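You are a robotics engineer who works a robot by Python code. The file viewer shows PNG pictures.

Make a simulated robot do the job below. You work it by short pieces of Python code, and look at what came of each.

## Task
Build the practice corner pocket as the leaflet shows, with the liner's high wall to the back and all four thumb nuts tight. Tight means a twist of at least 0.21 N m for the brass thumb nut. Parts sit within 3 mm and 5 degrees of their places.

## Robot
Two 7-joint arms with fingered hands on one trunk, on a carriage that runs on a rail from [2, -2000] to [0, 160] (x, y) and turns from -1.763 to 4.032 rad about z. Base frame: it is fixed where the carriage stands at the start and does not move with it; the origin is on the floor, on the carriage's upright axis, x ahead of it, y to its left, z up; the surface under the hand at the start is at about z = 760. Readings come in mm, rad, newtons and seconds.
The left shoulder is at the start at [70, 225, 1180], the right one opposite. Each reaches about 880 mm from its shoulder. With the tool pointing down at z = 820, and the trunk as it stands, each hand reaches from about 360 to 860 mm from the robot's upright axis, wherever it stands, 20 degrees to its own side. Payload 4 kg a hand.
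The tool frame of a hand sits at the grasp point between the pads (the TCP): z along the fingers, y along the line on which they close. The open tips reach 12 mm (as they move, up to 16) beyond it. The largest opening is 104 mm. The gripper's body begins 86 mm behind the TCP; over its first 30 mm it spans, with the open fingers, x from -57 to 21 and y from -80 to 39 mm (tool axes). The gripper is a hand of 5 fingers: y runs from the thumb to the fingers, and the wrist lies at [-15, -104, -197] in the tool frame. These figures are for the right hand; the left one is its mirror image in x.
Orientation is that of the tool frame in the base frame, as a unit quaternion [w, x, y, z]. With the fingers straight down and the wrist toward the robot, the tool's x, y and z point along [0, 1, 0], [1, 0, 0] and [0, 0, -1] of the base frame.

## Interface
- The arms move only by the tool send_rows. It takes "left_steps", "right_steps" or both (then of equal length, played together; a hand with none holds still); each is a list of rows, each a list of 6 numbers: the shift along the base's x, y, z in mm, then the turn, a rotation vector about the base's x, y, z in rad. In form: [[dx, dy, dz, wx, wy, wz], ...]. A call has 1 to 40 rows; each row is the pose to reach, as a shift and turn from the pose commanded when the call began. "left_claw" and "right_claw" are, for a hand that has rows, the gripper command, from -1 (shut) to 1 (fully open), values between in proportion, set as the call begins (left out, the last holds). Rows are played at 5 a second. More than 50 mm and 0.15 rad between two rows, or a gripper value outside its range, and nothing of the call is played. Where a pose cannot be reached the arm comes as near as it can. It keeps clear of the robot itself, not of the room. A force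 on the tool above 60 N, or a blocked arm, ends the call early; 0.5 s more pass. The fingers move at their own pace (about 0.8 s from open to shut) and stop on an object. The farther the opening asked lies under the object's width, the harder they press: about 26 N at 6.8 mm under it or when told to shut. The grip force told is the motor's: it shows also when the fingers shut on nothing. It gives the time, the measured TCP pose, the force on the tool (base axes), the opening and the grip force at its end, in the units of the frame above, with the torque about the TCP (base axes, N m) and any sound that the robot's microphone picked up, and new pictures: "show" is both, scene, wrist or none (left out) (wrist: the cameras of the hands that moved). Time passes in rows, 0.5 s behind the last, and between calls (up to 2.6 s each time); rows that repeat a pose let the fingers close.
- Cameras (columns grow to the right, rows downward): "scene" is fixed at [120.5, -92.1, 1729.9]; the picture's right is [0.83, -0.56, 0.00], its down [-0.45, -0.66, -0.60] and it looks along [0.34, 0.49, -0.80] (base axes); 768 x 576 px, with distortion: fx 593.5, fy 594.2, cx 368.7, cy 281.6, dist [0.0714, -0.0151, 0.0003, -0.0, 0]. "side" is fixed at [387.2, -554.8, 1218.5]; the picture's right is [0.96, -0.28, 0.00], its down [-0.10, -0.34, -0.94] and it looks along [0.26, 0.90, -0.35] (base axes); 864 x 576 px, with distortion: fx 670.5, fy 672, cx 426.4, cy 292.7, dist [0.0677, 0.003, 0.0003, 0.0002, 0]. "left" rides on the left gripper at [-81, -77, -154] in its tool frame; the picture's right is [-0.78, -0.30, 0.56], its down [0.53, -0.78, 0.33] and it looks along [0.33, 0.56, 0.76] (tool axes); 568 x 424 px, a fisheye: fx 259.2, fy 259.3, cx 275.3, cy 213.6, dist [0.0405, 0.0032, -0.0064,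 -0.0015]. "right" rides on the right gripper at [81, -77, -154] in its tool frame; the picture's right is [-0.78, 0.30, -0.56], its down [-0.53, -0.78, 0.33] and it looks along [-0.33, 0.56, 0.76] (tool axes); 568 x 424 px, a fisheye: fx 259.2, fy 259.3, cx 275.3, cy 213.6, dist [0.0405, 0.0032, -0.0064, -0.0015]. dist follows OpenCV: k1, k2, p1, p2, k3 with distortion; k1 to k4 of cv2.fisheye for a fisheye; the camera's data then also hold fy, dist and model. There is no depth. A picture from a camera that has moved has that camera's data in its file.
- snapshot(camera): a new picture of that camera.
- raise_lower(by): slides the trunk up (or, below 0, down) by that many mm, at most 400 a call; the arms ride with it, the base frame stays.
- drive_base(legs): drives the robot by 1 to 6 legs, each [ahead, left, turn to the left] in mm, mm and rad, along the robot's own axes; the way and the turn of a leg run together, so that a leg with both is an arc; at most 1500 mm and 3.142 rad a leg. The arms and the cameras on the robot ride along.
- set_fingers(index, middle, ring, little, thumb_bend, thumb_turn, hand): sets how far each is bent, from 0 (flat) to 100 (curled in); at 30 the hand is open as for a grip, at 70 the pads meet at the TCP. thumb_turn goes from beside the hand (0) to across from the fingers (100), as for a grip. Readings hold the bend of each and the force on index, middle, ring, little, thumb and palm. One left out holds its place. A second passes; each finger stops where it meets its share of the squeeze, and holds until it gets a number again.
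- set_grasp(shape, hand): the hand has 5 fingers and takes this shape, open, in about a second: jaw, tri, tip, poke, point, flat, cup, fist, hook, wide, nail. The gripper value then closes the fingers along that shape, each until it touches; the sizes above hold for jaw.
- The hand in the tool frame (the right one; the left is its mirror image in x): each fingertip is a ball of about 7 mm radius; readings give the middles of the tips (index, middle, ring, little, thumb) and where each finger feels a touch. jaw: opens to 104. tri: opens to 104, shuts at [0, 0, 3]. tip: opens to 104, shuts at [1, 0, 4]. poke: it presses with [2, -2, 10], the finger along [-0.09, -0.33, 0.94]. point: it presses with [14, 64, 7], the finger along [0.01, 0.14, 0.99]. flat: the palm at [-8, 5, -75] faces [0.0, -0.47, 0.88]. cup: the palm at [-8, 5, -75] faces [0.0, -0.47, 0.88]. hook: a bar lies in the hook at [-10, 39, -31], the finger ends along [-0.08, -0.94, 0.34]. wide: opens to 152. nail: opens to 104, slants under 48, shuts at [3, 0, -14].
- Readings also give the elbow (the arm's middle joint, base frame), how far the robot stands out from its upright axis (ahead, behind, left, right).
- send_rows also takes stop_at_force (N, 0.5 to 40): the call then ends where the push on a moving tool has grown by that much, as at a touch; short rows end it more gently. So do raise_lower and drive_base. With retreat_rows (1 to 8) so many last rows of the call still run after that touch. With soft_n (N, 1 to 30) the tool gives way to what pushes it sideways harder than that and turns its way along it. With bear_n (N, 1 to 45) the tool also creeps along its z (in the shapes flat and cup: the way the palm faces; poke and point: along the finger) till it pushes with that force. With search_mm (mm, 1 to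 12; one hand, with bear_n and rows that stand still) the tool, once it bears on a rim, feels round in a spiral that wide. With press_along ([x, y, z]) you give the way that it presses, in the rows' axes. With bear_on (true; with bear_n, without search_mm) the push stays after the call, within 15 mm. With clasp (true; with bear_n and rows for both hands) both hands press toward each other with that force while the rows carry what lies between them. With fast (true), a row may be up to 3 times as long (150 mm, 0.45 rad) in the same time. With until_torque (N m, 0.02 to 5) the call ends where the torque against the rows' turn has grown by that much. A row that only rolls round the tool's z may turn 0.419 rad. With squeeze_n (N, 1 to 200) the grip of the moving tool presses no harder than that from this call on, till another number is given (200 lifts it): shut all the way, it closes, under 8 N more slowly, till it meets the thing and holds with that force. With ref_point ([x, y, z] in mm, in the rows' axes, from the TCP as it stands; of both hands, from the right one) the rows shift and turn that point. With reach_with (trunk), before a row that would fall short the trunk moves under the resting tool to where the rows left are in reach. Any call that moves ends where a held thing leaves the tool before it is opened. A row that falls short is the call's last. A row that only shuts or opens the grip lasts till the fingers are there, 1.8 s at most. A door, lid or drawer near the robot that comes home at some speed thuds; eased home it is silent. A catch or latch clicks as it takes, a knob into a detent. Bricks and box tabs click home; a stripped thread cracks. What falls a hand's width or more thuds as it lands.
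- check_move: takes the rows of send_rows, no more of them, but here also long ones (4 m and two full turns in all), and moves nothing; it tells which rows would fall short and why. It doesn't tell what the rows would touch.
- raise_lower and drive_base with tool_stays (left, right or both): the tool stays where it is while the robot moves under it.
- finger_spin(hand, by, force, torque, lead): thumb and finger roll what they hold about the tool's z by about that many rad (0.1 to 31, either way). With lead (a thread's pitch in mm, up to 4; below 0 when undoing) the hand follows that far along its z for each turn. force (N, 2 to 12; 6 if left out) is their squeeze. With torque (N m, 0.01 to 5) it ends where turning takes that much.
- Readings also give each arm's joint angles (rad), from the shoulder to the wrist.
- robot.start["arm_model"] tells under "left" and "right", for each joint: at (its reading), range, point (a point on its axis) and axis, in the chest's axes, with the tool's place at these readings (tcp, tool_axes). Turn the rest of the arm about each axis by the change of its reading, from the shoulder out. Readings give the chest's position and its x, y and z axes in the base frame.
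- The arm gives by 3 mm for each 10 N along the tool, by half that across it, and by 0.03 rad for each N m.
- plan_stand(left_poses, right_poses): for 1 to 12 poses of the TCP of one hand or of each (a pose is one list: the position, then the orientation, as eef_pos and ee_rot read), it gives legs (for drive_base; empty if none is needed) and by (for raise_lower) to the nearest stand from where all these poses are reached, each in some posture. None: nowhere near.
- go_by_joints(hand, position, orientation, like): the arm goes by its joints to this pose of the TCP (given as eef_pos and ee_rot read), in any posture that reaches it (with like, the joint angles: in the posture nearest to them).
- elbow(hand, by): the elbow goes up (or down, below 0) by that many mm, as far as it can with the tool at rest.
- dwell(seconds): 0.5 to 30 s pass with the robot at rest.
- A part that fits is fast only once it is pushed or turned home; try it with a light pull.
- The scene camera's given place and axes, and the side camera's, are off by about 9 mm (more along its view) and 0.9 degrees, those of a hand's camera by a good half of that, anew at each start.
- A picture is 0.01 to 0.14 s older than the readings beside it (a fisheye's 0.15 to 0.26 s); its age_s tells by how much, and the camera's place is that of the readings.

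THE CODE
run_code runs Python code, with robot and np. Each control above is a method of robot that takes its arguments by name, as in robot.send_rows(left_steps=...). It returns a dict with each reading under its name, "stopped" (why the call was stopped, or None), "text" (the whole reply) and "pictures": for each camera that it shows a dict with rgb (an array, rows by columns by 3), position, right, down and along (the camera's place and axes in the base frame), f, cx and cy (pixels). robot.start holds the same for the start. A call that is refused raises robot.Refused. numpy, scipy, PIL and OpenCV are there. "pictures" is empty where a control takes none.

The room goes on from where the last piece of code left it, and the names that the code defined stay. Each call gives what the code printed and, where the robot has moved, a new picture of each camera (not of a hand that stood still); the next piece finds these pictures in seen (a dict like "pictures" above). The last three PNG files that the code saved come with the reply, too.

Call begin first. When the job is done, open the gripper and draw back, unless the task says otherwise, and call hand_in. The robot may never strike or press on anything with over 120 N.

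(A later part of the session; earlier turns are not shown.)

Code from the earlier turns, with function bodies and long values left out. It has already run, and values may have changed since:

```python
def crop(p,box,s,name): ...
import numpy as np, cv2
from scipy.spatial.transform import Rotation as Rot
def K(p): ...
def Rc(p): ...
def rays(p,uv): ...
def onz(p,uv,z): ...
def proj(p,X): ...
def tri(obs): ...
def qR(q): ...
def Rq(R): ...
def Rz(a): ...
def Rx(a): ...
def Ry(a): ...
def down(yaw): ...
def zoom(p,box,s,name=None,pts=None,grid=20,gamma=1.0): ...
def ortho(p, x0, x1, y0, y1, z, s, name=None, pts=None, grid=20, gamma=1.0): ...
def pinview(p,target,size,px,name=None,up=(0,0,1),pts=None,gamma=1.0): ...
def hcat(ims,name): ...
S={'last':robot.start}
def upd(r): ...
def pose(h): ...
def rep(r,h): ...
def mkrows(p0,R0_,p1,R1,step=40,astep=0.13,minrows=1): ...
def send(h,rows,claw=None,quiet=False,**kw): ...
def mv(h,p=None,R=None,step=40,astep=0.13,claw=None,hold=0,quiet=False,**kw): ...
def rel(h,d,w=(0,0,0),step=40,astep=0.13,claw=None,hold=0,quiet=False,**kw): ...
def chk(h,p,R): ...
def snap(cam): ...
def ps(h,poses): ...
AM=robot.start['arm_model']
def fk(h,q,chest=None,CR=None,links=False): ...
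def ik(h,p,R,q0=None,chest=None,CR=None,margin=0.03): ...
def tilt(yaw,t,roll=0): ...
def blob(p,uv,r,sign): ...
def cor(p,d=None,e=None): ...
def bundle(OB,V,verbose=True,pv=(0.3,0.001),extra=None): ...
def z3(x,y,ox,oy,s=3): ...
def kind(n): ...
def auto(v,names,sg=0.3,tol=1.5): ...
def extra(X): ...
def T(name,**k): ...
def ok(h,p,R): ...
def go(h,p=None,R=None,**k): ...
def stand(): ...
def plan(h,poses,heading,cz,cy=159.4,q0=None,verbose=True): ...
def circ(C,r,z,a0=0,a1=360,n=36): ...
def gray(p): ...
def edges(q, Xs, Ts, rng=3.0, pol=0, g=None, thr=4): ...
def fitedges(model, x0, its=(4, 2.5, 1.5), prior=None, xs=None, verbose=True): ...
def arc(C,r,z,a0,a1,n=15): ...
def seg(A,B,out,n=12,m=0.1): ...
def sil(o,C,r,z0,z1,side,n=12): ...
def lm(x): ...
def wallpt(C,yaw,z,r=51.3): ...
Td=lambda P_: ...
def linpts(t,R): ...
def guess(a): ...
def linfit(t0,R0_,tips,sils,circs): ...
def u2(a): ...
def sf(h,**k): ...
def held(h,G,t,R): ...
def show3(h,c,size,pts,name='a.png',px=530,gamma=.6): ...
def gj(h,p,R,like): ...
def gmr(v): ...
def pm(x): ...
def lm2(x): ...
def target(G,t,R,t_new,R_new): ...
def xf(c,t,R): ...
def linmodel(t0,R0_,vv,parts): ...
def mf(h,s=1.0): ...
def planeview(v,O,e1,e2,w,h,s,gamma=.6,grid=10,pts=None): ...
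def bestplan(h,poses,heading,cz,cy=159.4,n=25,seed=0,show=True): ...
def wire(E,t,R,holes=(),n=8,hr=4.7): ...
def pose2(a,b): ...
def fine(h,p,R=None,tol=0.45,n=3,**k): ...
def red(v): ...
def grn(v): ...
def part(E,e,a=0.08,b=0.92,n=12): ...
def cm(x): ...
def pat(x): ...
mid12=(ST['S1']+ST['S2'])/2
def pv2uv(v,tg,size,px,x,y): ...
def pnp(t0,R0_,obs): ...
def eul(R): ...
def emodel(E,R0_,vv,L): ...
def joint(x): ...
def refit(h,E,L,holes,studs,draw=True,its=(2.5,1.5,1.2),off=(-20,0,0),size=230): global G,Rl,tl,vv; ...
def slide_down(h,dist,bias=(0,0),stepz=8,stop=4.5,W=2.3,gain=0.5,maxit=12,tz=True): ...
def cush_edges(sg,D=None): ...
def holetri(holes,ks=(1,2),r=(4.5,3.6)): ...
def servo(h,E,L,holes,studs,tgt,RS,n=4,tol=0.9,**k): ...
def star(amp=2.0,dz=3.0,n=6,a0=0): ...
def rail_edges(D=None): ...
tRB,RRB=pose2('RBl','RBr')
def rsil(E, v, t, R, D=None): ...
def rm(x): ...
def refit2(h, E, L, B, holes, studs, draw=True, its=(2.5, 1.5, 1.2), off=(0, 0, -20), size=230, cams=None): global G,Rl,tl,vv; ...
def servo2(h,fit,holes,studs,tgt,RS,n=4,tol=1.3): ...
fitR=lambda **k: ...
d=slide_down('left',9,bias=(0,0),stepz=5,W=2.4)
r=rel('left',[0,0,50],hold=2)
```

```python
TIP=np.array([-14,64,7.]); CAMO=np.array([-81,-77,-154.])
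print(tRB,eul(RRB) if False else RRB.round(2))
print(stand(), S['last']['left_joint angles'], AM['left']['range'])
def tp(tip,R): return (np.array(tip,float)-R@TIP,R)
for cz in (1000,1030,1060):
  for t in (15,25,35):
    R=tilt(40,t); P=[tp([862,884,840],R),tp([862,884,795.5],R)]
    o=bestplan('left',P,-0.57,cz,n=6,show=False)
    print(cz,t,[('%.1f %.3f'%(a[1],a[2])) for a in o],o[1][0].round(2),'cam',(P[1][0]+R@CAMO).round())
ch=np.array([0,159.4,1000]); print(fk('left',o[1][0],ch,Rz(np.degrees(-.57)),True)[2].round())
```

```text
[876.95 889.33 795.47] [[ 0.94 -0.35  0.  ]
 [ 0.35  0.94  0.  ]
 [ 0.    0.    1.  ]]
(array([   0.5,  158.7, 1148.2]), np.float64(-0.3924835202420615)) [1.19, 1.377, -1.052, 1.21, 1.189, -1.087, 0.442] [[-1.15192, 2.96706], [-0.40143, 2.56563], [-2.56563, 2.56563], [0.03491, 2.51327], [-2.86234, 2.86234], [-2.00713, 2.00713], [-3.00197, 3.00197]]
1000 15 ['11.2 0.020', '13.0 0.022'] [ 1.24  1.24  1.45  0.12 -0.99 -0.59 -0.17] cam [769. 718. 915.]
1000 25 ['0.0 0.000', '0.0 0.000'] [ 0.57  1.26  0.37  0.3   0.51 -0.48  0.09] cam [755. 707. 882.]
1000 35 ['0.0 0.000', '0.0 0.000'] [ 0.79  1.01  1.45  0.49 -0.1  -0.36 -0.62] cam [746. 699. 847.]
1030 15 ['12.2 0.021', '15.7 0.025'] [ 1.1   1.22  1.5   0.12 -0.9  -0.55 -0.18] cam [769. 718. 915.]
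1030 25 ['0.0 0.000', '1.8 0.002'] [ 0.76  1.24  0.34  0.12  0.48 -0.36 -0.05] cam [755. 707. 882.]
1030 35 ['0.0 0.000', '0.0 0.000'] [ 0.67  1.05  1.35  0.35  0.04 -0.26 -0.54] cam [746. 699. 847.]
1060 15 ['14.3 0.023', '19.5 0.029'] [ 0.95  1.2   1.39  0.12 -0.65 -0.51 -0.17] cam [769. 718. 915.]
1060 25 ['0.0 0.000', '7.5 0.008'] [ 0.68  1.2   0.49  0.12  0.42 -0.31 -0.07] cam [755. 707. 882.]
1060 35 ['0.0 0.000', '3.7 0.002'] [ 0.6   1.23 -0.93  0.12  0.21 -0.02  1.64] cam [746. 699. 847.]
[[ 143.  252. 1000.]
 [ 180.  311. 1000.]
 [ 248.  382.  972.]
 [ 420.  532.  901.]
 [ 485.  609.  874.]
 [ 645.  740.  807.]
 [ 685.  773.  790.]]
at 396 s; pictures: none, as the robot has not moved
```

```python
WR=np.array([15,-104,-197.]); AX=(TIP-WR)/np.linalg.norm(TIP-WR)
def Rp(yaw,t,phi): return tilt(yaw,t)@Rot.from_rotvec(AX*np.radians(phi)).as_matrix()
for phi in (-25,25):
    R=Rp(40,24,phi); p,_=tp([862,884,795.5],R); print(phi,'cam',(p+R@CAMO).round(),'wrist',(p+R@WR).round(),'finger dir',(R@[0,.14,.99]).round(2),'little',(p+R@[58,41,-20]).round(),(p+R@[58,-10,-40]).round())
def basedist(P):
    # distance of points to the base boxes (bed to 860; far rail + cushion to 901)
    Rb=Rz(12.37)[:2,:2]; out=[]
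    for p in P:
        l=Rb.T@(p[:2]-np.array([783,663.]))
        d1=np.linalg.norm([max(-303-l[0],0,l[0]-5),max(l[1],0,-320-l[1]),max(p[2]-860,0)])
        d2=np.linalg.norm([max(-120-l[0],0,l[0]-5),max(l[1],0,-320-l[1]),max(p[2]-901,0)])
        d3=np.linalg.norm([p[0]-761.4,p[1]-629.3,max(p[2]-920,0)])
        out.append(min(d1,d2,d3))
    return np.array(out)
def dragpath(phi,t0=24,tip0=(862,884,795.5),L=190,s1=110,yaw1=38):
    P=[]
    for s in np.linspace(0,L,20):
        f=min(1,s/s1); R=Rp(40+(yaw1-40)*f,t0*(1-f),phi*(1-0.0*f)); P.append(tp(np.array(tip0)+s*np.r_[u2(200)[:2],0],R))
    return P
for phi in (-20,20):
  for cz in (1010,1030):
    P=dragpath(phi); q0=np.array([1.0,1.35,-1.0,0.4,1.1,-0.6,0.3])
    o=plan('left',P,-0.57,cz,q0=q0,verbose=False); print('phi',phi,'cz',cz)
    for k in (0,2,5,8,11,15,19):
        L=fk('left',o[k][0],np.array([0,159.4,cz]),Rz(np.degrees(-.57)),True)[2]; fa=np.linspace(L[3],L[5],12)
        print('  ',k,'%.1f'%o[k][1],o[k][0].round(2),'fore %.0f'%basedist(fa).min(),'cam %.0f'%basedist([P[k][0]+P[k][1]@CAMO])[0],'elb',L[3].round(),'wr',L[5].round())
```

```text
-25 cam [766. 724. 920.] wrist [662. 754. 914.] finger dir [ 0.54  0.16 -0.83] little [785. 905. 786.] [751. 862. 788.]
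25 cam [737. 706. 851.] wrist [662. 754. 914.] finger dir [ 0.32  0.54 -0.78] little [804. 922. 837.] [756. 896. 834.]
phi -20 cz 1010
   0 0.1 [ 0.9   1.32 -0.75  0.12  1.41 -0.41  0.34] fore 84 cam 60 elb [428. 539. 960.] wr [662. 754. 914.]
   2 0.0 [ 0.53  1.52 -0.89  0.48  1.59 -0.44  0.71] fore 115 cam 66 elb [386. 582. 989.] wr [650. 754. 931.]
   5 0.0 [ 0.47  1.67 -1.04  0.65  1.82 -0.49  0.72] fore 134 cam 79 elb [ 366.  596. 1029.] wr [634. 757. 956.]
   8 0.0 [ 0.5   1.76 -1.12  0.75  1.95 -0.59  0.66] fore 153 cam 93 elb [ 351.  603. 1054.] wr [620. 760. 979.]
   11 0.0 [ 0.54  1.82 -1.16  0.79  2.04 -0.71  0.6 ] fore 172 cam 107 elb [ 339.  607. 1070.] wr [ 608.  765. 1000.]
   15 0.0 [ 0.56  1.98 -1.32  1.07  2.07 -0.58  0.7 ] fore 179 cam 103 elb [ 305.  611. 1111.] wr [ 570.  752. 1000.]
   19 0.0 [ 0.55  2.1  -1.41  1.28  2.06 -0.47  0.78] fore 189 cam 102 elb [ 277.  609. 1144.] wr [ 533.  738. 1000.]
phi -20 cz 1030
   0 2.9 [ 0.81  1.3  -0.73  0.12  1.45 -0.37  0.34] fore 88 cam 60 elb [427. 538. 970.] wr [660. 751. 913.]
   2 0.0 [ 0.48  1.48 -0.81  0.43  1.59 -0.42  0.67] fore 114 cam 66 elb [391. 577. 995.] wr [650. 754. 931.]
   5 0.0 [ 0.35  1.64 -0.98  0.63  1.88 -0.45  0.7 ] fore 134 cam 79 elb [ 371.  593. 1040.] wr [634. 757. 956.]
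   8 0.0 [ 0.38  1.74 -1.1   0.73  2.05 -0.53  0.63] fore 153 cam 93 elb [ 358.  599. 1069.] wr [620. 760. 979.]
   11 0.0 [ 0.43  1.8  -1.16  0.79  2.15 -0.65  0.57] fore 172 cam 107 elb [ 346.  603. 1088.] wr [ 608.  765. 1000.]
   15 0.0 [ 0.45  1.96 -1.33  1.06  2.2  -0.5   0.66] fore 179 cam 103 elb [ 318.  606. 1132.] wr [ 570.  752. 1000.]
   19 0.0 [ 0.44  2.08 -1.42  1.27  2.2  -0.38  0.72] fore 189 cam 102 elb [ 295.  602. 1165.] wr [ 533.  738. 1000.]
phi 20 cz 1010
   0 0.1 [ 0.9   1.32 -0.81  0.13  1.36 -0.33 -0.26] fore 84 cam 50 elb [427. 540. 960.] wr [662. 754. 913.]
   2 0.0 [ 0.58  1.53 -0.96  0.48  1.46 -0.38  0.15] fore 115 cam 51 elb [386. 582. 990.] wr [650. 755. 931.]
   5 0.0 [ 0.53  1.66 -1.08  0.65  1.67 -0.45  0.14] fore 134 cam 53 elb [ 365.  597. 1027.] wr [633. 757. 956.]
   8 0.0 [ 0.56  1.75 -1.15  0.75  1.82 -0.54  0.05] fore 153 cam 58 elb [ 349.  604. 1051.] wr [620. 761. 979.]
   11 0.0 [ 0.6   1.81 -1.18  0.79  1.91 -0.67 -0.03] fore 172 cam 70 elb [ 336.  609. 1066.] wr [ 608.  766. 1000.]
   15 0.0 [ 0.6   1.97 -1.33  1.07  1.92 -0.54  0.11] fore 179 cam 70 elb [ 302.  614. 1108.] wr [ 570.  752. 1000.]
   19 0.0 [ 0.58  2.1  -1.41  1.28  1.9  -0.43  0.23] fore 189 cam 90 elb [ 275.  611. 1141.] wr [ 533.  738. 1000.]
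phi 20 cz 1030
   0 3.0 [ 0.82  1.3  -0.8   0.12  1.42 -0.29 -0.26] fore 88 cam 50 elb [427. 538. 970.] wr [659. 752. 913.]
   2 0.0 [ 0.53  1.48 -0.91  0.43  1.47 -0.35  0.11] fore 114 cam 51 elb [391. 576. 996.] wr [650. 755. 931.]
   5 0.0 [ 0.43  1.64 -1.04  0.63  1.72 -0.4   0.14] fore 134 cam 53 elb [ 370.  594. 1039.] wr [633. 757. 956.]
   8 0.0 [ 0.46  1.73 -1.14  0.73  1.9  -0.49  0.04] fore 153 cam 58 elb [ 356.  601. 1066.] wr [620. 761. 979.]
   11 0.0 [ 0.51  1.79 -1.19  0.79  2.01 -0.6  -0.04] fore 172 cam 70 elb [ 343.  605. 1084.] wr [ 608.  766. 1000.]
   15 0.0 [ 0.5   1.95 -1.34  1.06  2.03 -0.46  0.09] fore 179 cam 70 elb [ 314.  609. 1128.] wr [ 570.  752. 1000.]
   19 0.0 [ 0.46  2.08 -1.43  1.27  2.01 -0.34  0.2 ] fore 189 cam 90 elb [ 293.  603. 1164.] wr [ 533.  738. 1000.]
at 396 s; pictures: none, as the robot has not moved
```

```python
r=go('left',np.array([660,720,1150.]),tilt(35,5),hold=1)
r=upd(robot.set_grasp(shape='point',hand='left')); print(r['left_fingertips'],r['left_bend'])
print(stand())
ch,hd=stand()
r=upd(robot.drive_base(legs=[[0,0,-0.57-hd]])); print(r['stopped'],stand(),r['robot x, y, heading'])
ch,hd=stand()
r=upd(robot.raise_lower(by=1010-ch[2])); print(r['stopped'],stand(),pose('left')[0],pose('right')[0],r['right_elbow'],r['left_joint angles'])
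```

```text
t=397.6 left p=[ 661.3  717.9 1149.1] yaw,ry,rx=[34.78 -4.93 -0.27] F=[ 0.5 -0.3 -1. ] T=[-0.04 -0.01 -0.01] w=70.8 g=0.0 ff=[0.1, 0.0, 0.0, 0.1, 0.0, 0.0] stop=None
   > left joints allow a turn about the tool's z of: [1.396, -0.873]
[[-14.5, 64.2, -1.2], [9.8, -7.2, -54.8], [24.3, -10.0, -57.5], [37.3, -10.4, -60.3], [-19.0, 33.0, -26.0]] [27.0, 98.0, 97.0, 95.0, 96.0, 59.0]
(array([   0.4,  158.7, 1148.2]), np.float64(-0.3925217706302843))
None (array([   0.7,  159.4, 1148.2]), np.float64(-0.5685315701371971)) [2.9, 158.7, -0.567]
None (array([  -0.3,  158. , 1013.6]), np.float64(-0.5688920562175176)) [ 749.1  594.3 1011.6] [ 167.9 -305.1  979.4] [-171.5, -387.1, 1074.9] [1.456, 1.616, -0.857, 1.311, 0.99, -1.527, 0.532]
at 403 s; pictures: scene, right, left, side
```

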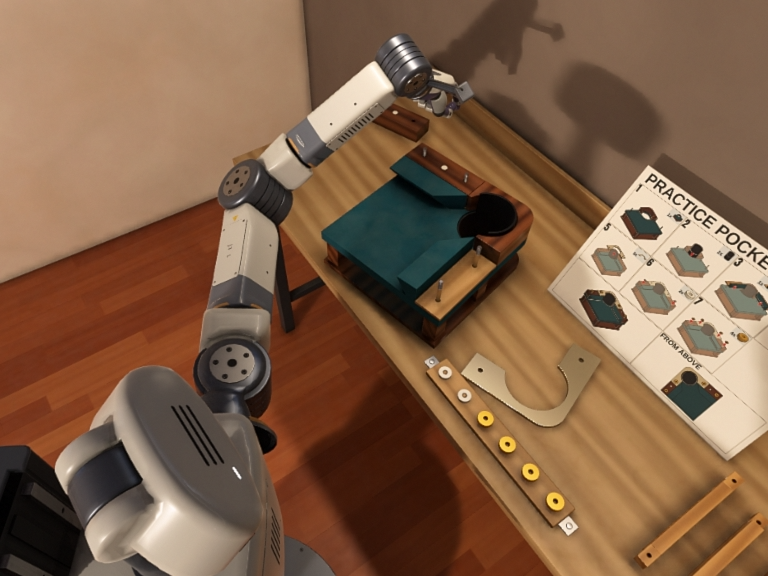

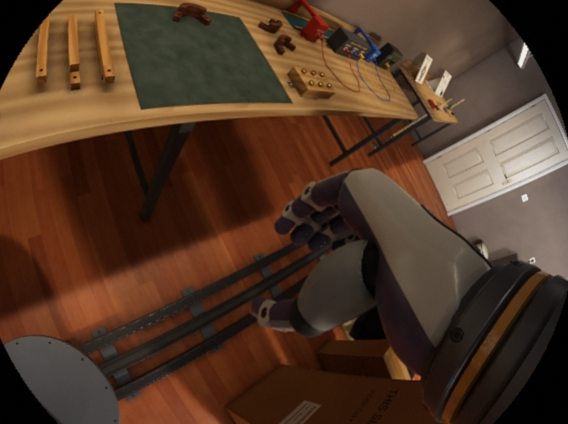

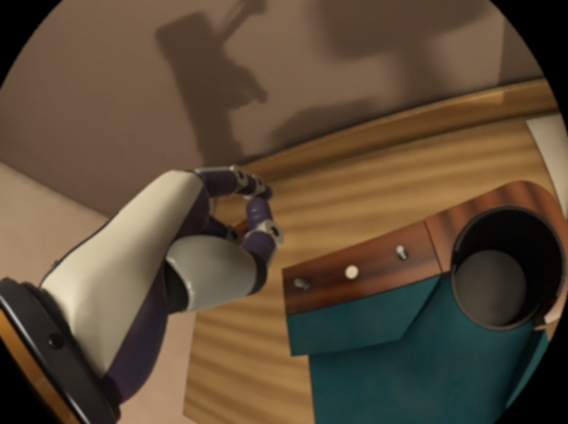

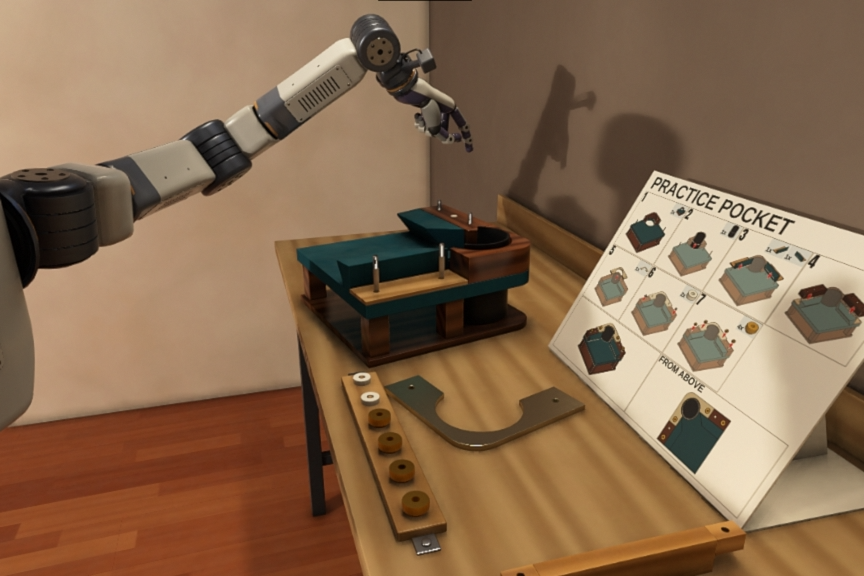

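```python
p,R=tp([790,850,960],Rp(40,8,0)); r=go('left',p,R,step=35,hold=1); print(r['left_joint angles'],r['left_elbow'])
p,R=tp([861,883,845],Rp(40,24,0)); r=go('left',p,R,step=20,hold=3,stop_at_force=8); print(r['left_joint angles'],r['left_elbow'],stand())
p,R=pose('left'); print('tip',p+R@TIP,'cam',p+R@CAMO)
vv=show3('left',np.r_[tRB[:2],800],330,[p+R@TIP,tRB])
```

```text
t=404.5 left p=[729.6 820.1 956.3] yaw,ry,rx=[40.05 -7.8   0.09] F=[-0.1  0.   0.6] T=[-0.03 -0.01 -0.03] w=96.4 g=0.1 ff=[0.0, 0.0, 0.1, 0.1, 0.1, 0.0] stop=None
   > left joints allow a turn about the tool's z of: [0.349, -0.873]
[1.405, 1.639, -0.812, 0.707, 0.913, -1.192, 0.248] [359.4, 599.2, 1027.3]
t=411.4 left p=[807.4 853.1 825.9] yaw,ry,rx=[ 40.1  -24.    -0.16] F=[-0.3 -0.2 -0.3] T=[-0.02  0.03  0.  ] w=96.4 g=0.0 ff=[0.0, 0.0, 0.0, 0.1, 0.0, 0.0] stop=None
   > left joints allow a turn about the tool's z of: [0.0, 0.0]
[1.105, 1.478, -1.299, 0.37, 1.422, -0.421, 0.361] [404.6, 566.8, 996.0] (array([   0.4,  160.2, 1013.4]), np.float64(-0.5688920562175176))
tip [863.32 881.86 845.58] cam [757.5  705.76 935.47]
at 411 s; pictures: scene, left, side, a.png
```

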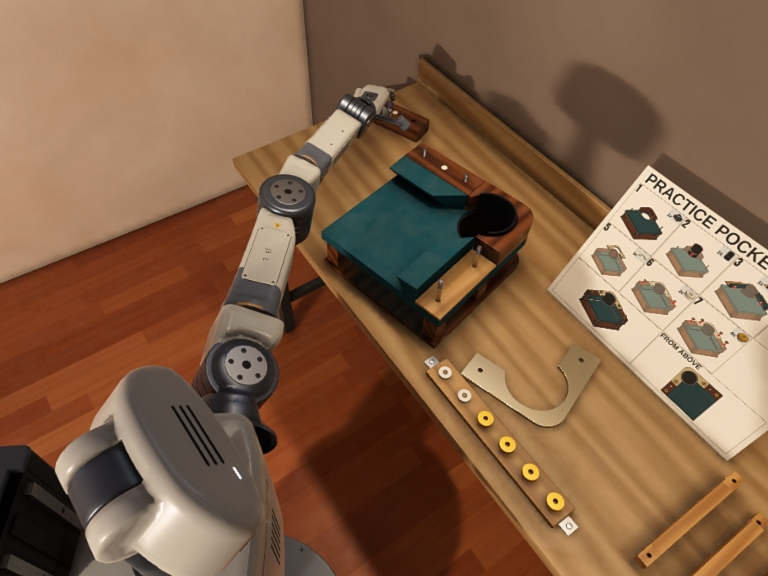

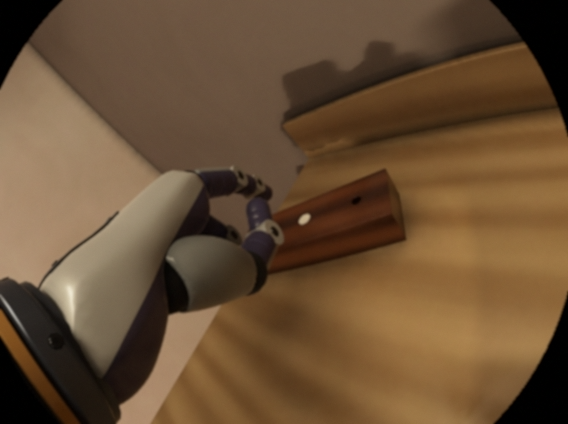

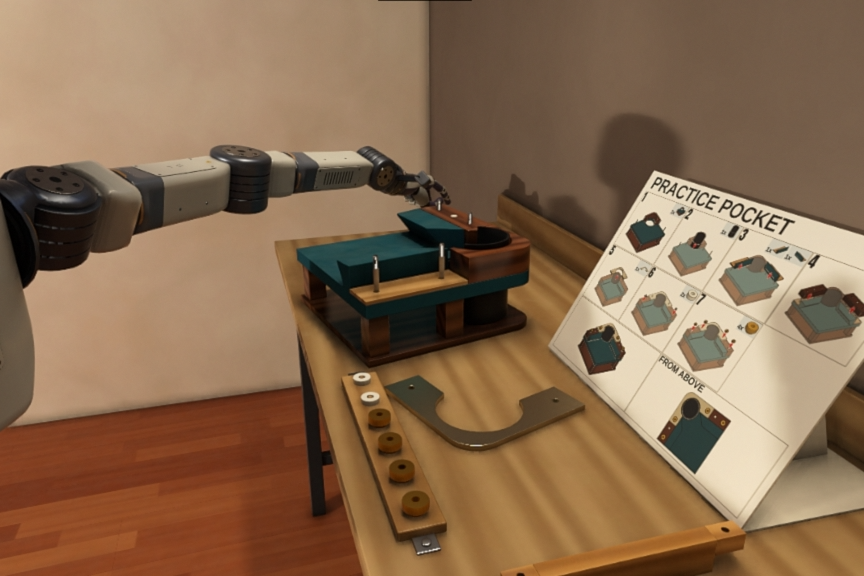

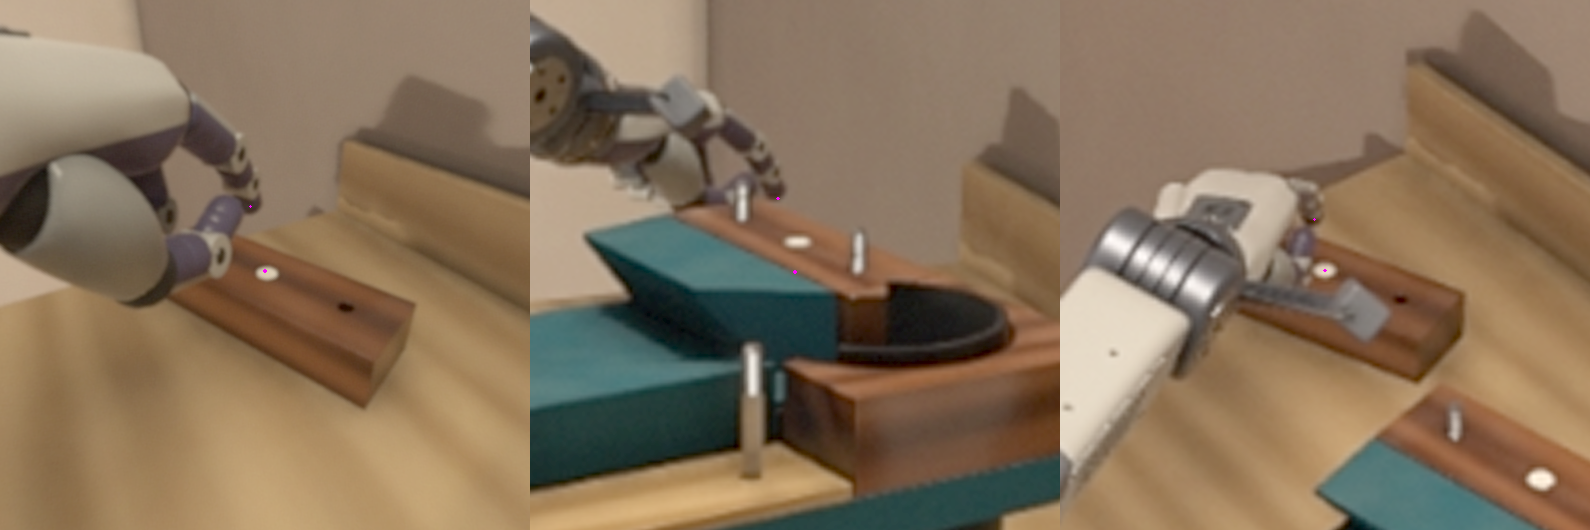

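```python
p,R=tp([860,882,791],Rp(40,25,0)); print(ok('left',p,R))
r=go('left',p,R,step=4,stop_at_force=3); print(r['left_joint angles'],r['left_touch'],stand())
mf('left'); p,R=pose('left'); print('tip',p+R@TIP,'cam',p+R@CAMO)
vv=show3('left',np.r_[tRB[:2],800],330,[p+R@TIP,tRB])
```

```text
True
t=415.1 left p=[803.  855.2 774.4] yaw,ry,rx=[ 39.96 -25.57  -0.18] F=[ 0.  -0.8  3.8] T=[ 0.06 -0.14 -0.05] w=0.0 g=0.1 ff=[2.8, 0.1, 0.1, 0.1, 0.0, 0.0] stop=stopped in row 14 (left hand): the force on the tool changed by as much as was asked; the commanded pose now lies on the row's line, as far along as the tool got
   > left joints allow a turn about the tool's z of: [0.0, 0.0]
   > stopped in row 14 (left hand): the force on the tool changed by as much as was asked; the commanded pose now lies on the row's line, as far along as the tool got
[0.866, 1.419, -1.321, 0.316, 1.621, -0.271, 0.387] [[-14.1, 62.0, 4.9], None, None, None, None] (array([  -0.3,  159.6, 1013. ]), np.float64(-0.5689763013471073))
  mean F [0.06, -0.74, 2.41] T [0.05, -0.11, -0.04] p [803.2, 855.3, 774.0]
tip [858.75 883.67 795.21] cam [751.36 705.92 879.85]
at 416 s; pictures: scene, left, side, a.png
```

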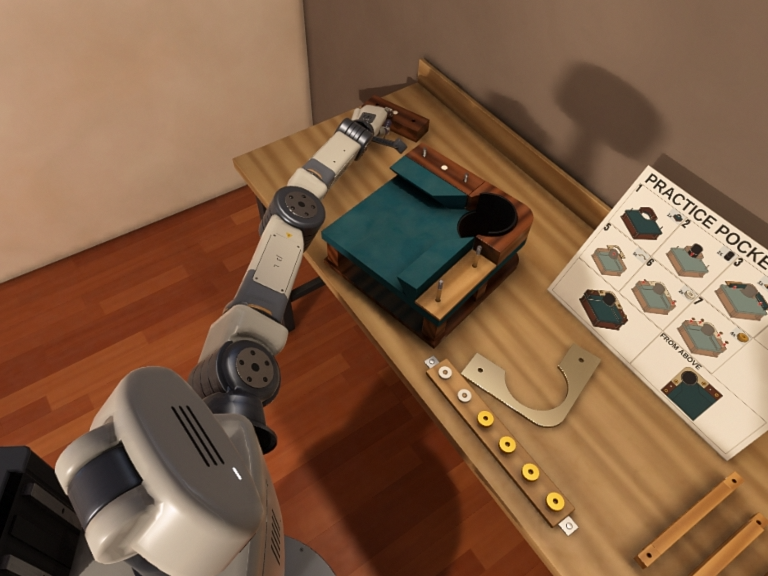

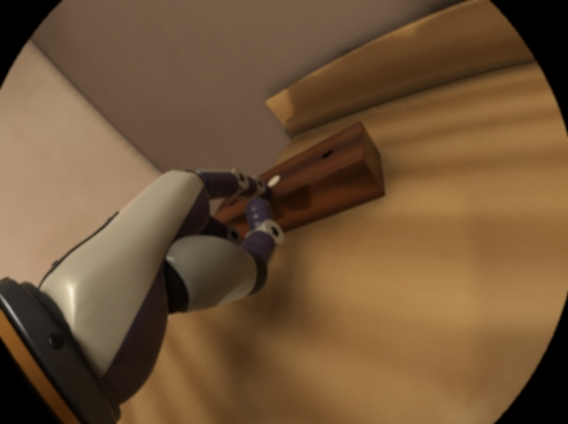

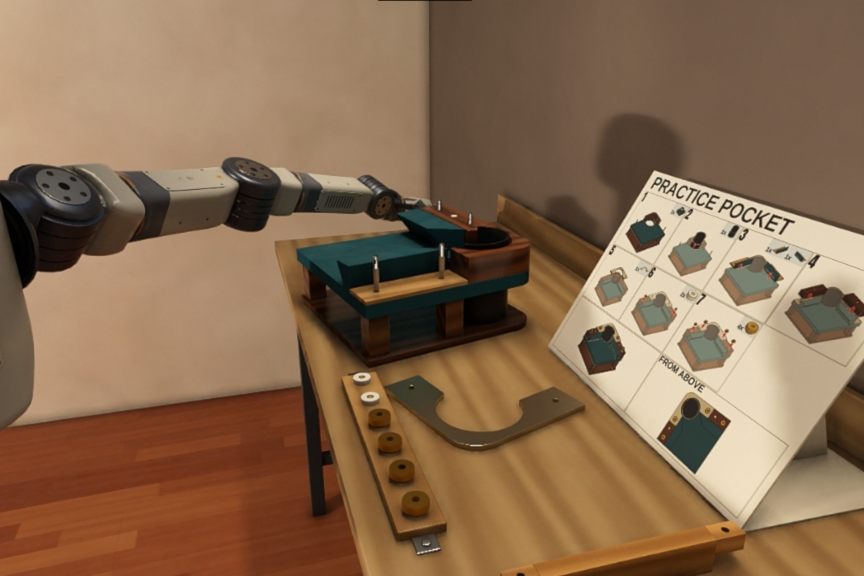

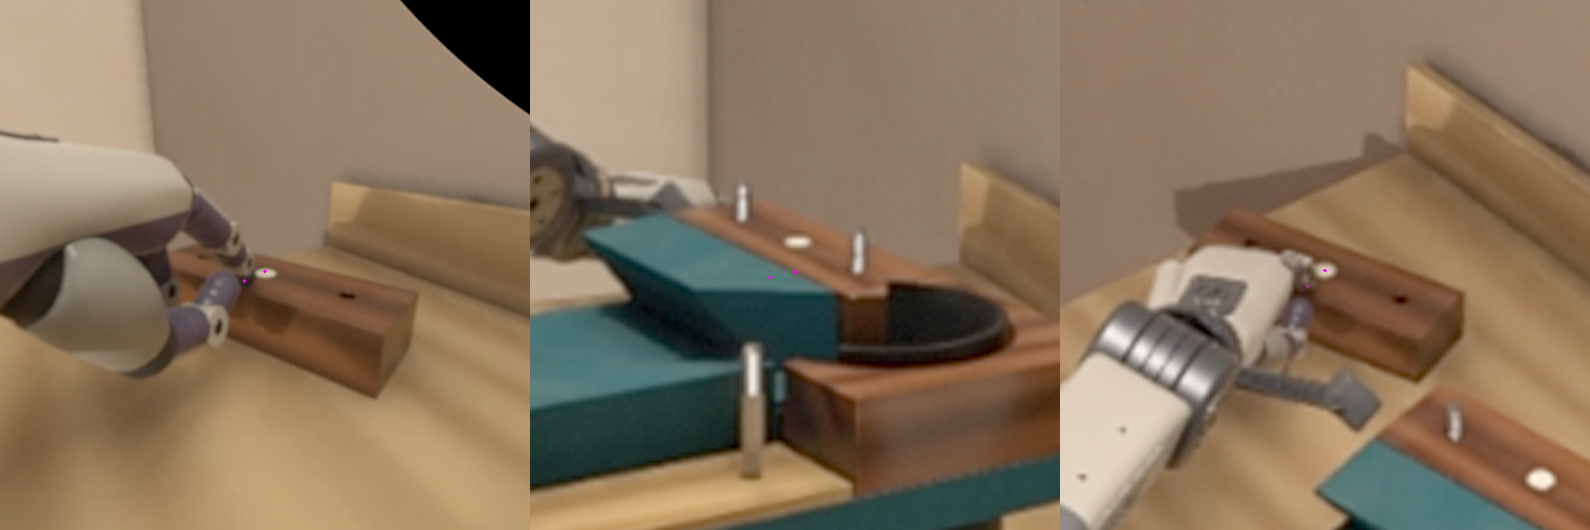

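```python
def drag(dist,dtilt,N,ang=200,stepmm=3,yaw=40,dyaw=0):
    p,R=pose('left'); n=int(np.ceil(dist/stepmm)); rows=[]
    for k in range(1,n+1):
        f=k/n; w=Rot.from_matrix(Rz(yaw+dyaw*f)@Ry(dtilt*f)@Rz(-yaw)).as_rotvec()
        rows.append(list(np.r_[np.array(u2(ang)[:2])*dist*f,0,w]))
    r=send('left',[[0]*6]*3+rows+[rows[-1]],bear_n=N,press_along=[0,0,-1],ref_point=list(map(float,R@TIP)))
    p,R=pose('left'); print('tip',p+R@TIP,'cam',p+R@CAMO,r['left_touch'][0],r['left_fingertips'][0]); return r
r=drag(16,3,3.5,stepmm=2)
p,R=pose('left')
vv=show3('left',np.r_[tRB[:2],800],330,[p+R@TIP,tRB])
```

```text
t=419.0 left p=[788.9 848.1 772.4] yaw,ry,rx=[ 40.25 -22.08  -0.19] F=[1.3 0.1 0. ] T=[ 0.04 -0.02  0.04] w=0.0 g=0.1 ff=[0.1, 0.0, 0.0, 0.0, 0.0, 0.0] stop=None
   > left joints allow a turn about the tool's z of: [0.0, 0.0]
Traceback (most recent call last):
  File "code91", line 9, in <module>
    r=drag(16,3,3.5,stepmm=2)
  File "code91", line 8, in drag
    p,R=pose('left'); print('tip',p+R@TIP,'cam',p+R@CAMO,r['left_touch'][0],r['left_fingertips'][0]); return r
                                                         ~^^^^^^^^^^^^^^
KeyError: 'left_touch'
at 419 s; pictures: scene, left, side
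```

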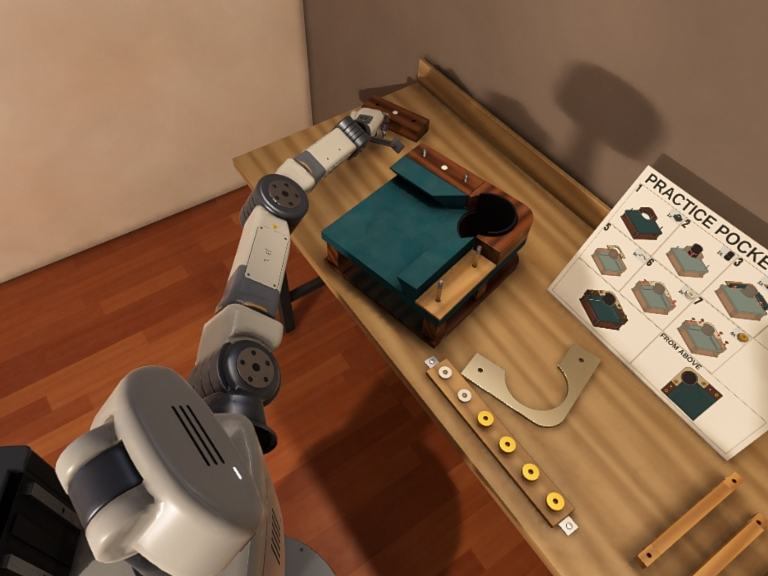

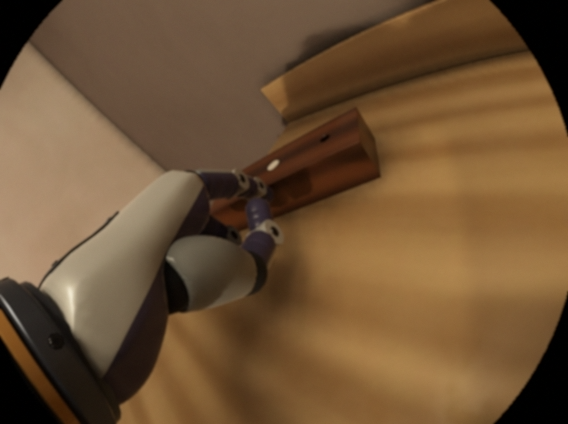

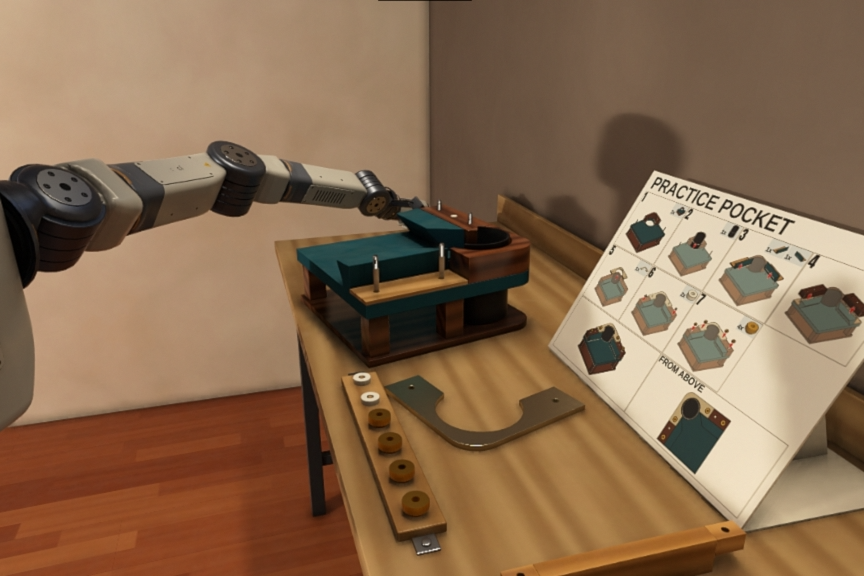

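```python
p,R=pose('left'); print('tip',p+R@TIP)
r=rel('left',[-12,-8,45],step=10,hold=1,squeeze_n=200)
r=upd(robot.set_fingers(hand='left',index=12)); print(r['left_fingertips'],r['left_bend'])
p,R=pose('left')
vv=show3('left',np.r_[tRB[:2],800],330,[p+R@np.array(r['left_fingertips'][0]),tRB])
```

```text
tip [845.22 877.41 790.02]
t=420.4 left p=[775.1 840.1 817.5] yaw,ry,rx=[ 40.24 -22.18  -0.14] F=[-0.3  0.1  0.2] T=[-0.04  0.01 -0.04] w=96.0 g=0.2 ff=[0.1, 0.0, 0.1, 0.1, 0.0, 0.1] stop=None
   > left joints allow a turn about the tool's z of: [0.0, -0.873]
[[-9.5, 83.6, -10.9], [9.7, -6.6, -58.0], [25.5, -10.0, -62.8], [36.9, -10.2, -66.7], [-18.0, 31.3, -27.1]] [13.0, 100.0, 100.0, 100.0, 99.0, 87.0]
at 421 s; pictures: scene, left, side, a.png
```

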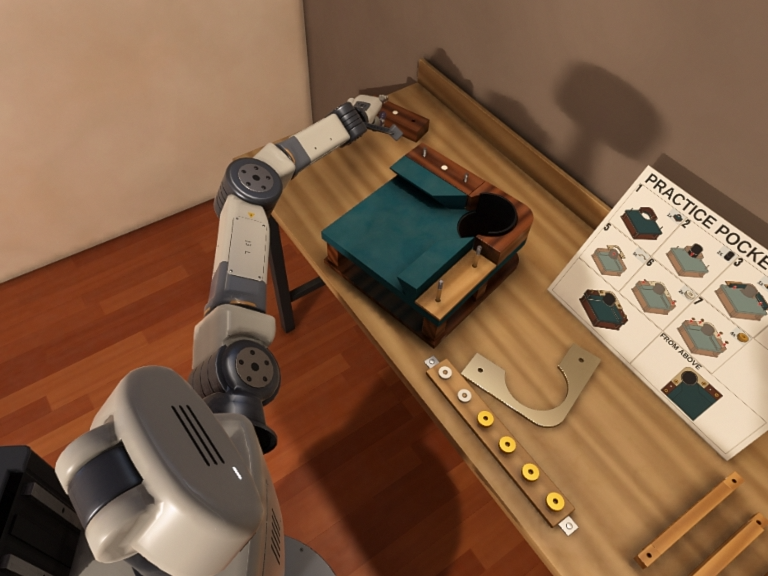

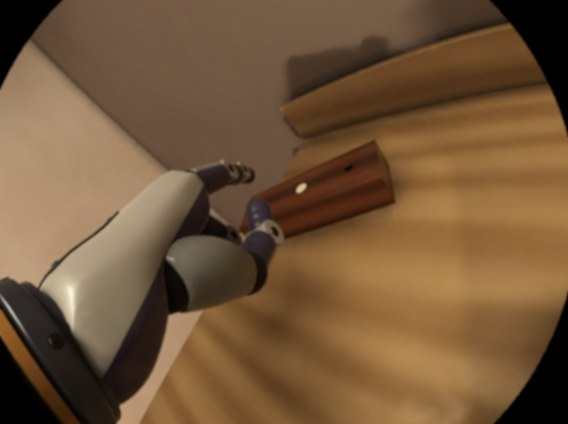

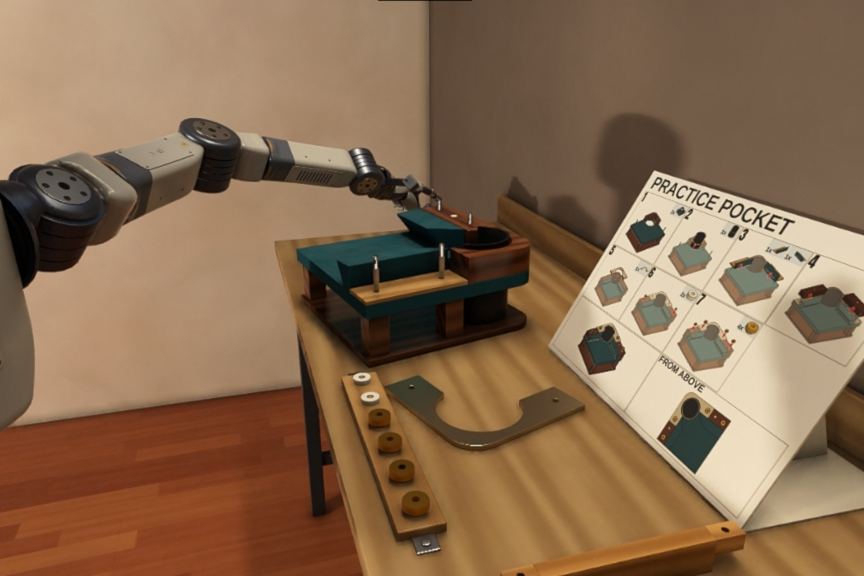

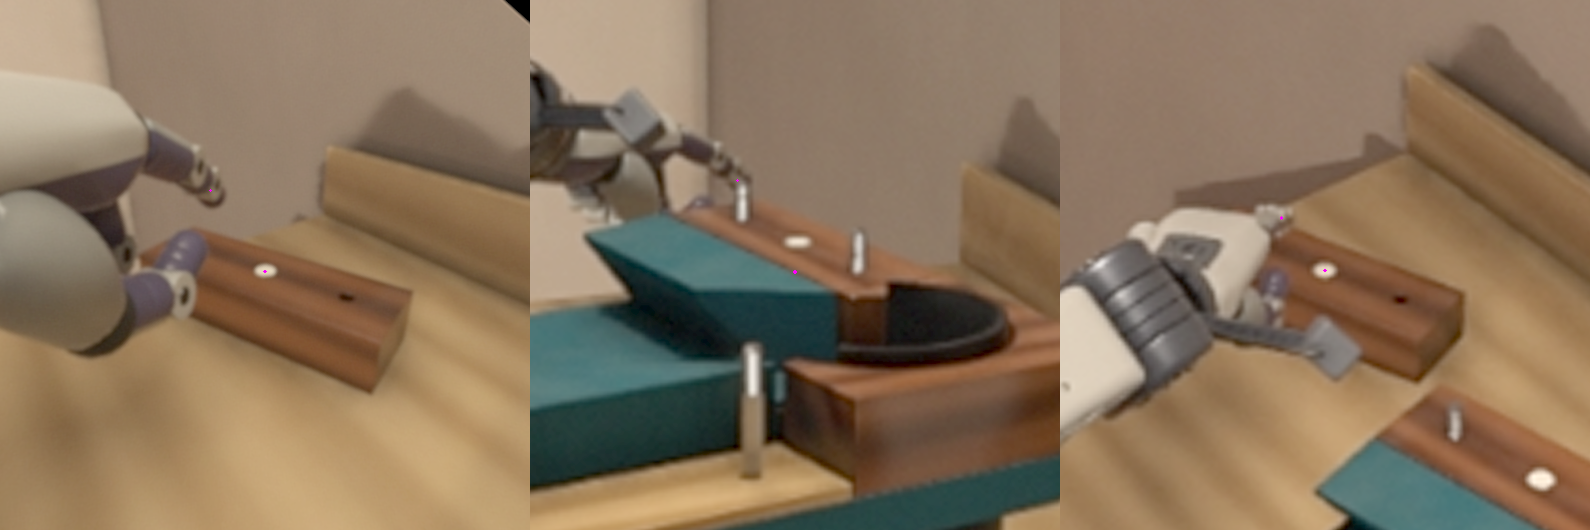

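```python
TIP=np.array(S['last']['left_fingertips'][0])   # ball centre from here on
AX=(TIP-WR)/np.linalg.norm(TIP-WR)
q0=np.array(S['last']['left_joint angles']); print(q0,stand())
for cz in (1013,985):
  for t in (20,24,28):
    for d in (-10,0,10):
        tip=np.r_[tRB[:2]+d*np.array(u2(20)[:2]),801]
        p,R=tp(tip,Rp(39,t,-8)); o=plan('left',[(p,R)],-0.569,cz,q0=q0,verbose=False)[0]
        L=fk('left',o[0],np.array([0,159.4,cz]),Rz(np.degrees(-.569)),True)[2]; fa=np.linspace(L[3],L[5],12)
        print(cz,t,d,'err %.1f %.3f'%o[1:],'q4 %.2f'%o[0][3],'fore %.0f'%basedist(fa).min(),'cam',(p+R@CAMO).round(),'%.0f'%basedist([p+R@CAMO])[0],'knuckle',(p+R@[-15,-15,-25]).round())
```

```text
[ 0.88  1.68 -1.32  0.76  1.25 -0.41  0.82] (array([  -1.5,  158.8, 1012.8]), np.float64(-0.5688920562175176))
1013 20 -10 err 2.6 0.004 q4 0.12 fore 82 cam [762. 707. 892.] 48 knuckle [801. 814. 783.]
1013 20 0 err 10.5 0.014 q4 0.12 fore 81 cam [771. 711. 892.] 49 knuckle [810. 818. 783.]
1013 20 10 err 18.3 0.025 q4 0.12 fore 80 cam [781. 714. 892.] 51 knuckle [819. 821. 783.]
1013 24 -10 err 0.0 0.000 q4 0.24 fore 76 cam [757. 704. 878.] 45 knuckle [802. 815. 776.]
1013 24 0 err 7.1 0.008 q4 0.12 fore 70 cam [767. 707. 878.] 47 knuckle [811. 819. 776.]
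1013 24 10 err 15.2 0.018 q4 0.12 fore 69 cam [776. 710. 878.] 48 knuckle [821. 822. 776.]
1013 28 -10 err 0.0 0.000 q4 0.33 fore 72 cam [753. 701. 864.] 43 knuckle [803. 816. 770.]
1013 28 0 err 5.1 0.005 q4 0.12 fore 57 cam [763. 704. 864.] 44 knuckle [813. 820. 770.]
1013 28 10 err 13.4 0.013 q4 0.12 fore 57 cam [772. 707. 864.] 46 knuckle [822. 823. 770.]
985 20 -10 err 0.0 0.000 q4 0.21 fore 78 cam [762. 707. 892.] 48 knuckle [801. 814. 783.]
985 20 0 err 7.2 0.011 q4 0.12 fore 74 cam [771. 711. 892.] 49 knuckle [810. 818. 783.]
985 20 10 err 15.0 0.022 q4 0.12 fore 73 cam [781. 714. 892.] 51 knuckle [819. 821. 783.]
985 24 -10 err 0.0 0.000 q4 0.38 fore 79 cam [757. 704. 878.] 45 knuckle [802. 815. 776.]
985 24 0 err 3.2 0.004 q4 0.12 fore 63 cam [767. 707. 878.] 47 knuckle [811. 819. 776.]
985 24 10 err 11.2 0.014 q4 0.12 fore 62 cam [776. 710. 878.] 48 knuckle [821. 822. 776.]
985 28 -10 err 0.0 0.000 q4 0.45 fore 75 cam [753. 701. 864.] 43 knuckle [803. 816. 770.]
985 28 0 err 0.4 0.000 q4 0.13 fore 51 cam [763. 704. 864.] 44 knuckle [813. 820. 770.]
985 28 10 err 8.6 0.009 q4 0.12 fore 50 cam [772. 707. 864.] 46 knuckle [822. 823. 770.]
at 421 s; pictures: none, as the robot has not moved
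```

```python
r=upd(robot.raise_lower(by=-28,tool_stays='left')); print(stand(),pose('left')[0],r['stopped'])
tip=np.r_[tRB[:2]-5*np.array(u2(20)[:2])-6*np.array(u2(110)[:2]),825]
p,R=tp(tip,Rp(39,23.5,-8)); r=go('left',p,R,step=8,hold=1,stop_at_force=4); print(r['left_joint angles'])
p,R=tp(tip-[0,0,27],Rp(39,23.5,-8)); print(ok('left',p,R))
r=mv('left',p,R,step=3,stop_at_force=3); print(r['left_joint angles'],r.get('left_touch'),stand())
mf('left'); p,R=pose('left'); print('tip',p+R@TIP,'cam',p+R@CAMO)
vv=show3('left',np.r_[tRB[:2],800],330,[p+R@TIP,tRB])
```

```text
(array([  0.2, 159.3, 985.5]), np.float64(-0.5688920562175176)) [775.1 841.4 817.4] None
t=425.4 left p=[818.2 834.6 781.8] yaw,ry,rx=[ 44.72 -22.11  -7.77] F=[-0.3  0.   0.3] T=[-0.04  0.03  0.03] w=39.7 g=0.1 ff=[0.0, 0.0, 0.0, 0.1, 0.0, 0.1] stop=None
   > left joints allow a turn about the tool's z of: [0.0, -0.349]
[0.97, 1.459, -1.166, 0.38, 1.461, -0.415, 0.45]
True
t=428.3 left p=[815.9 836.9 755.7] yaw,ry,rx=[ 44.86 -22.78  -7.9 ] F=[0.3 0.1 1.9] T=[ 0.03 -0.08 -0.02] w=41.5 g=0.3 ff=[0.8, 0.0, 0.0, 0.1, 0.1, 0.0] stop=stopped in row 9 (left hand): the force on the tool changed by as much as was asked; the commanded pose now lies on the row's line, as far along as the tool got
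   > left joints allow a turn about the tool's z of: [0.0, 0.0]
   > stopped in row 9 (left hand): the force on the tool changed by as much as was asked; the commanded pose now lies on the row's line, as far along as the tool got
[0.888, 1.401, -1.133, 0.295, 1.585, -0.356, 0.356] [[-9.2, 83.4, -7.0], None, None, None, None] (array([  0.1, 159.2, 985.4]), np.float64(-0.5688920562175176))
  mean F [0.44, 0.37, 2.15] T [0.14, -0.17, -0.07] p [816.7, 836.4, 756.9]
tip [873.66 881.48 800.73] cam [761.85 699.89 877.57]
at 429 s; pictures: scene, right, left, side, a.png
```

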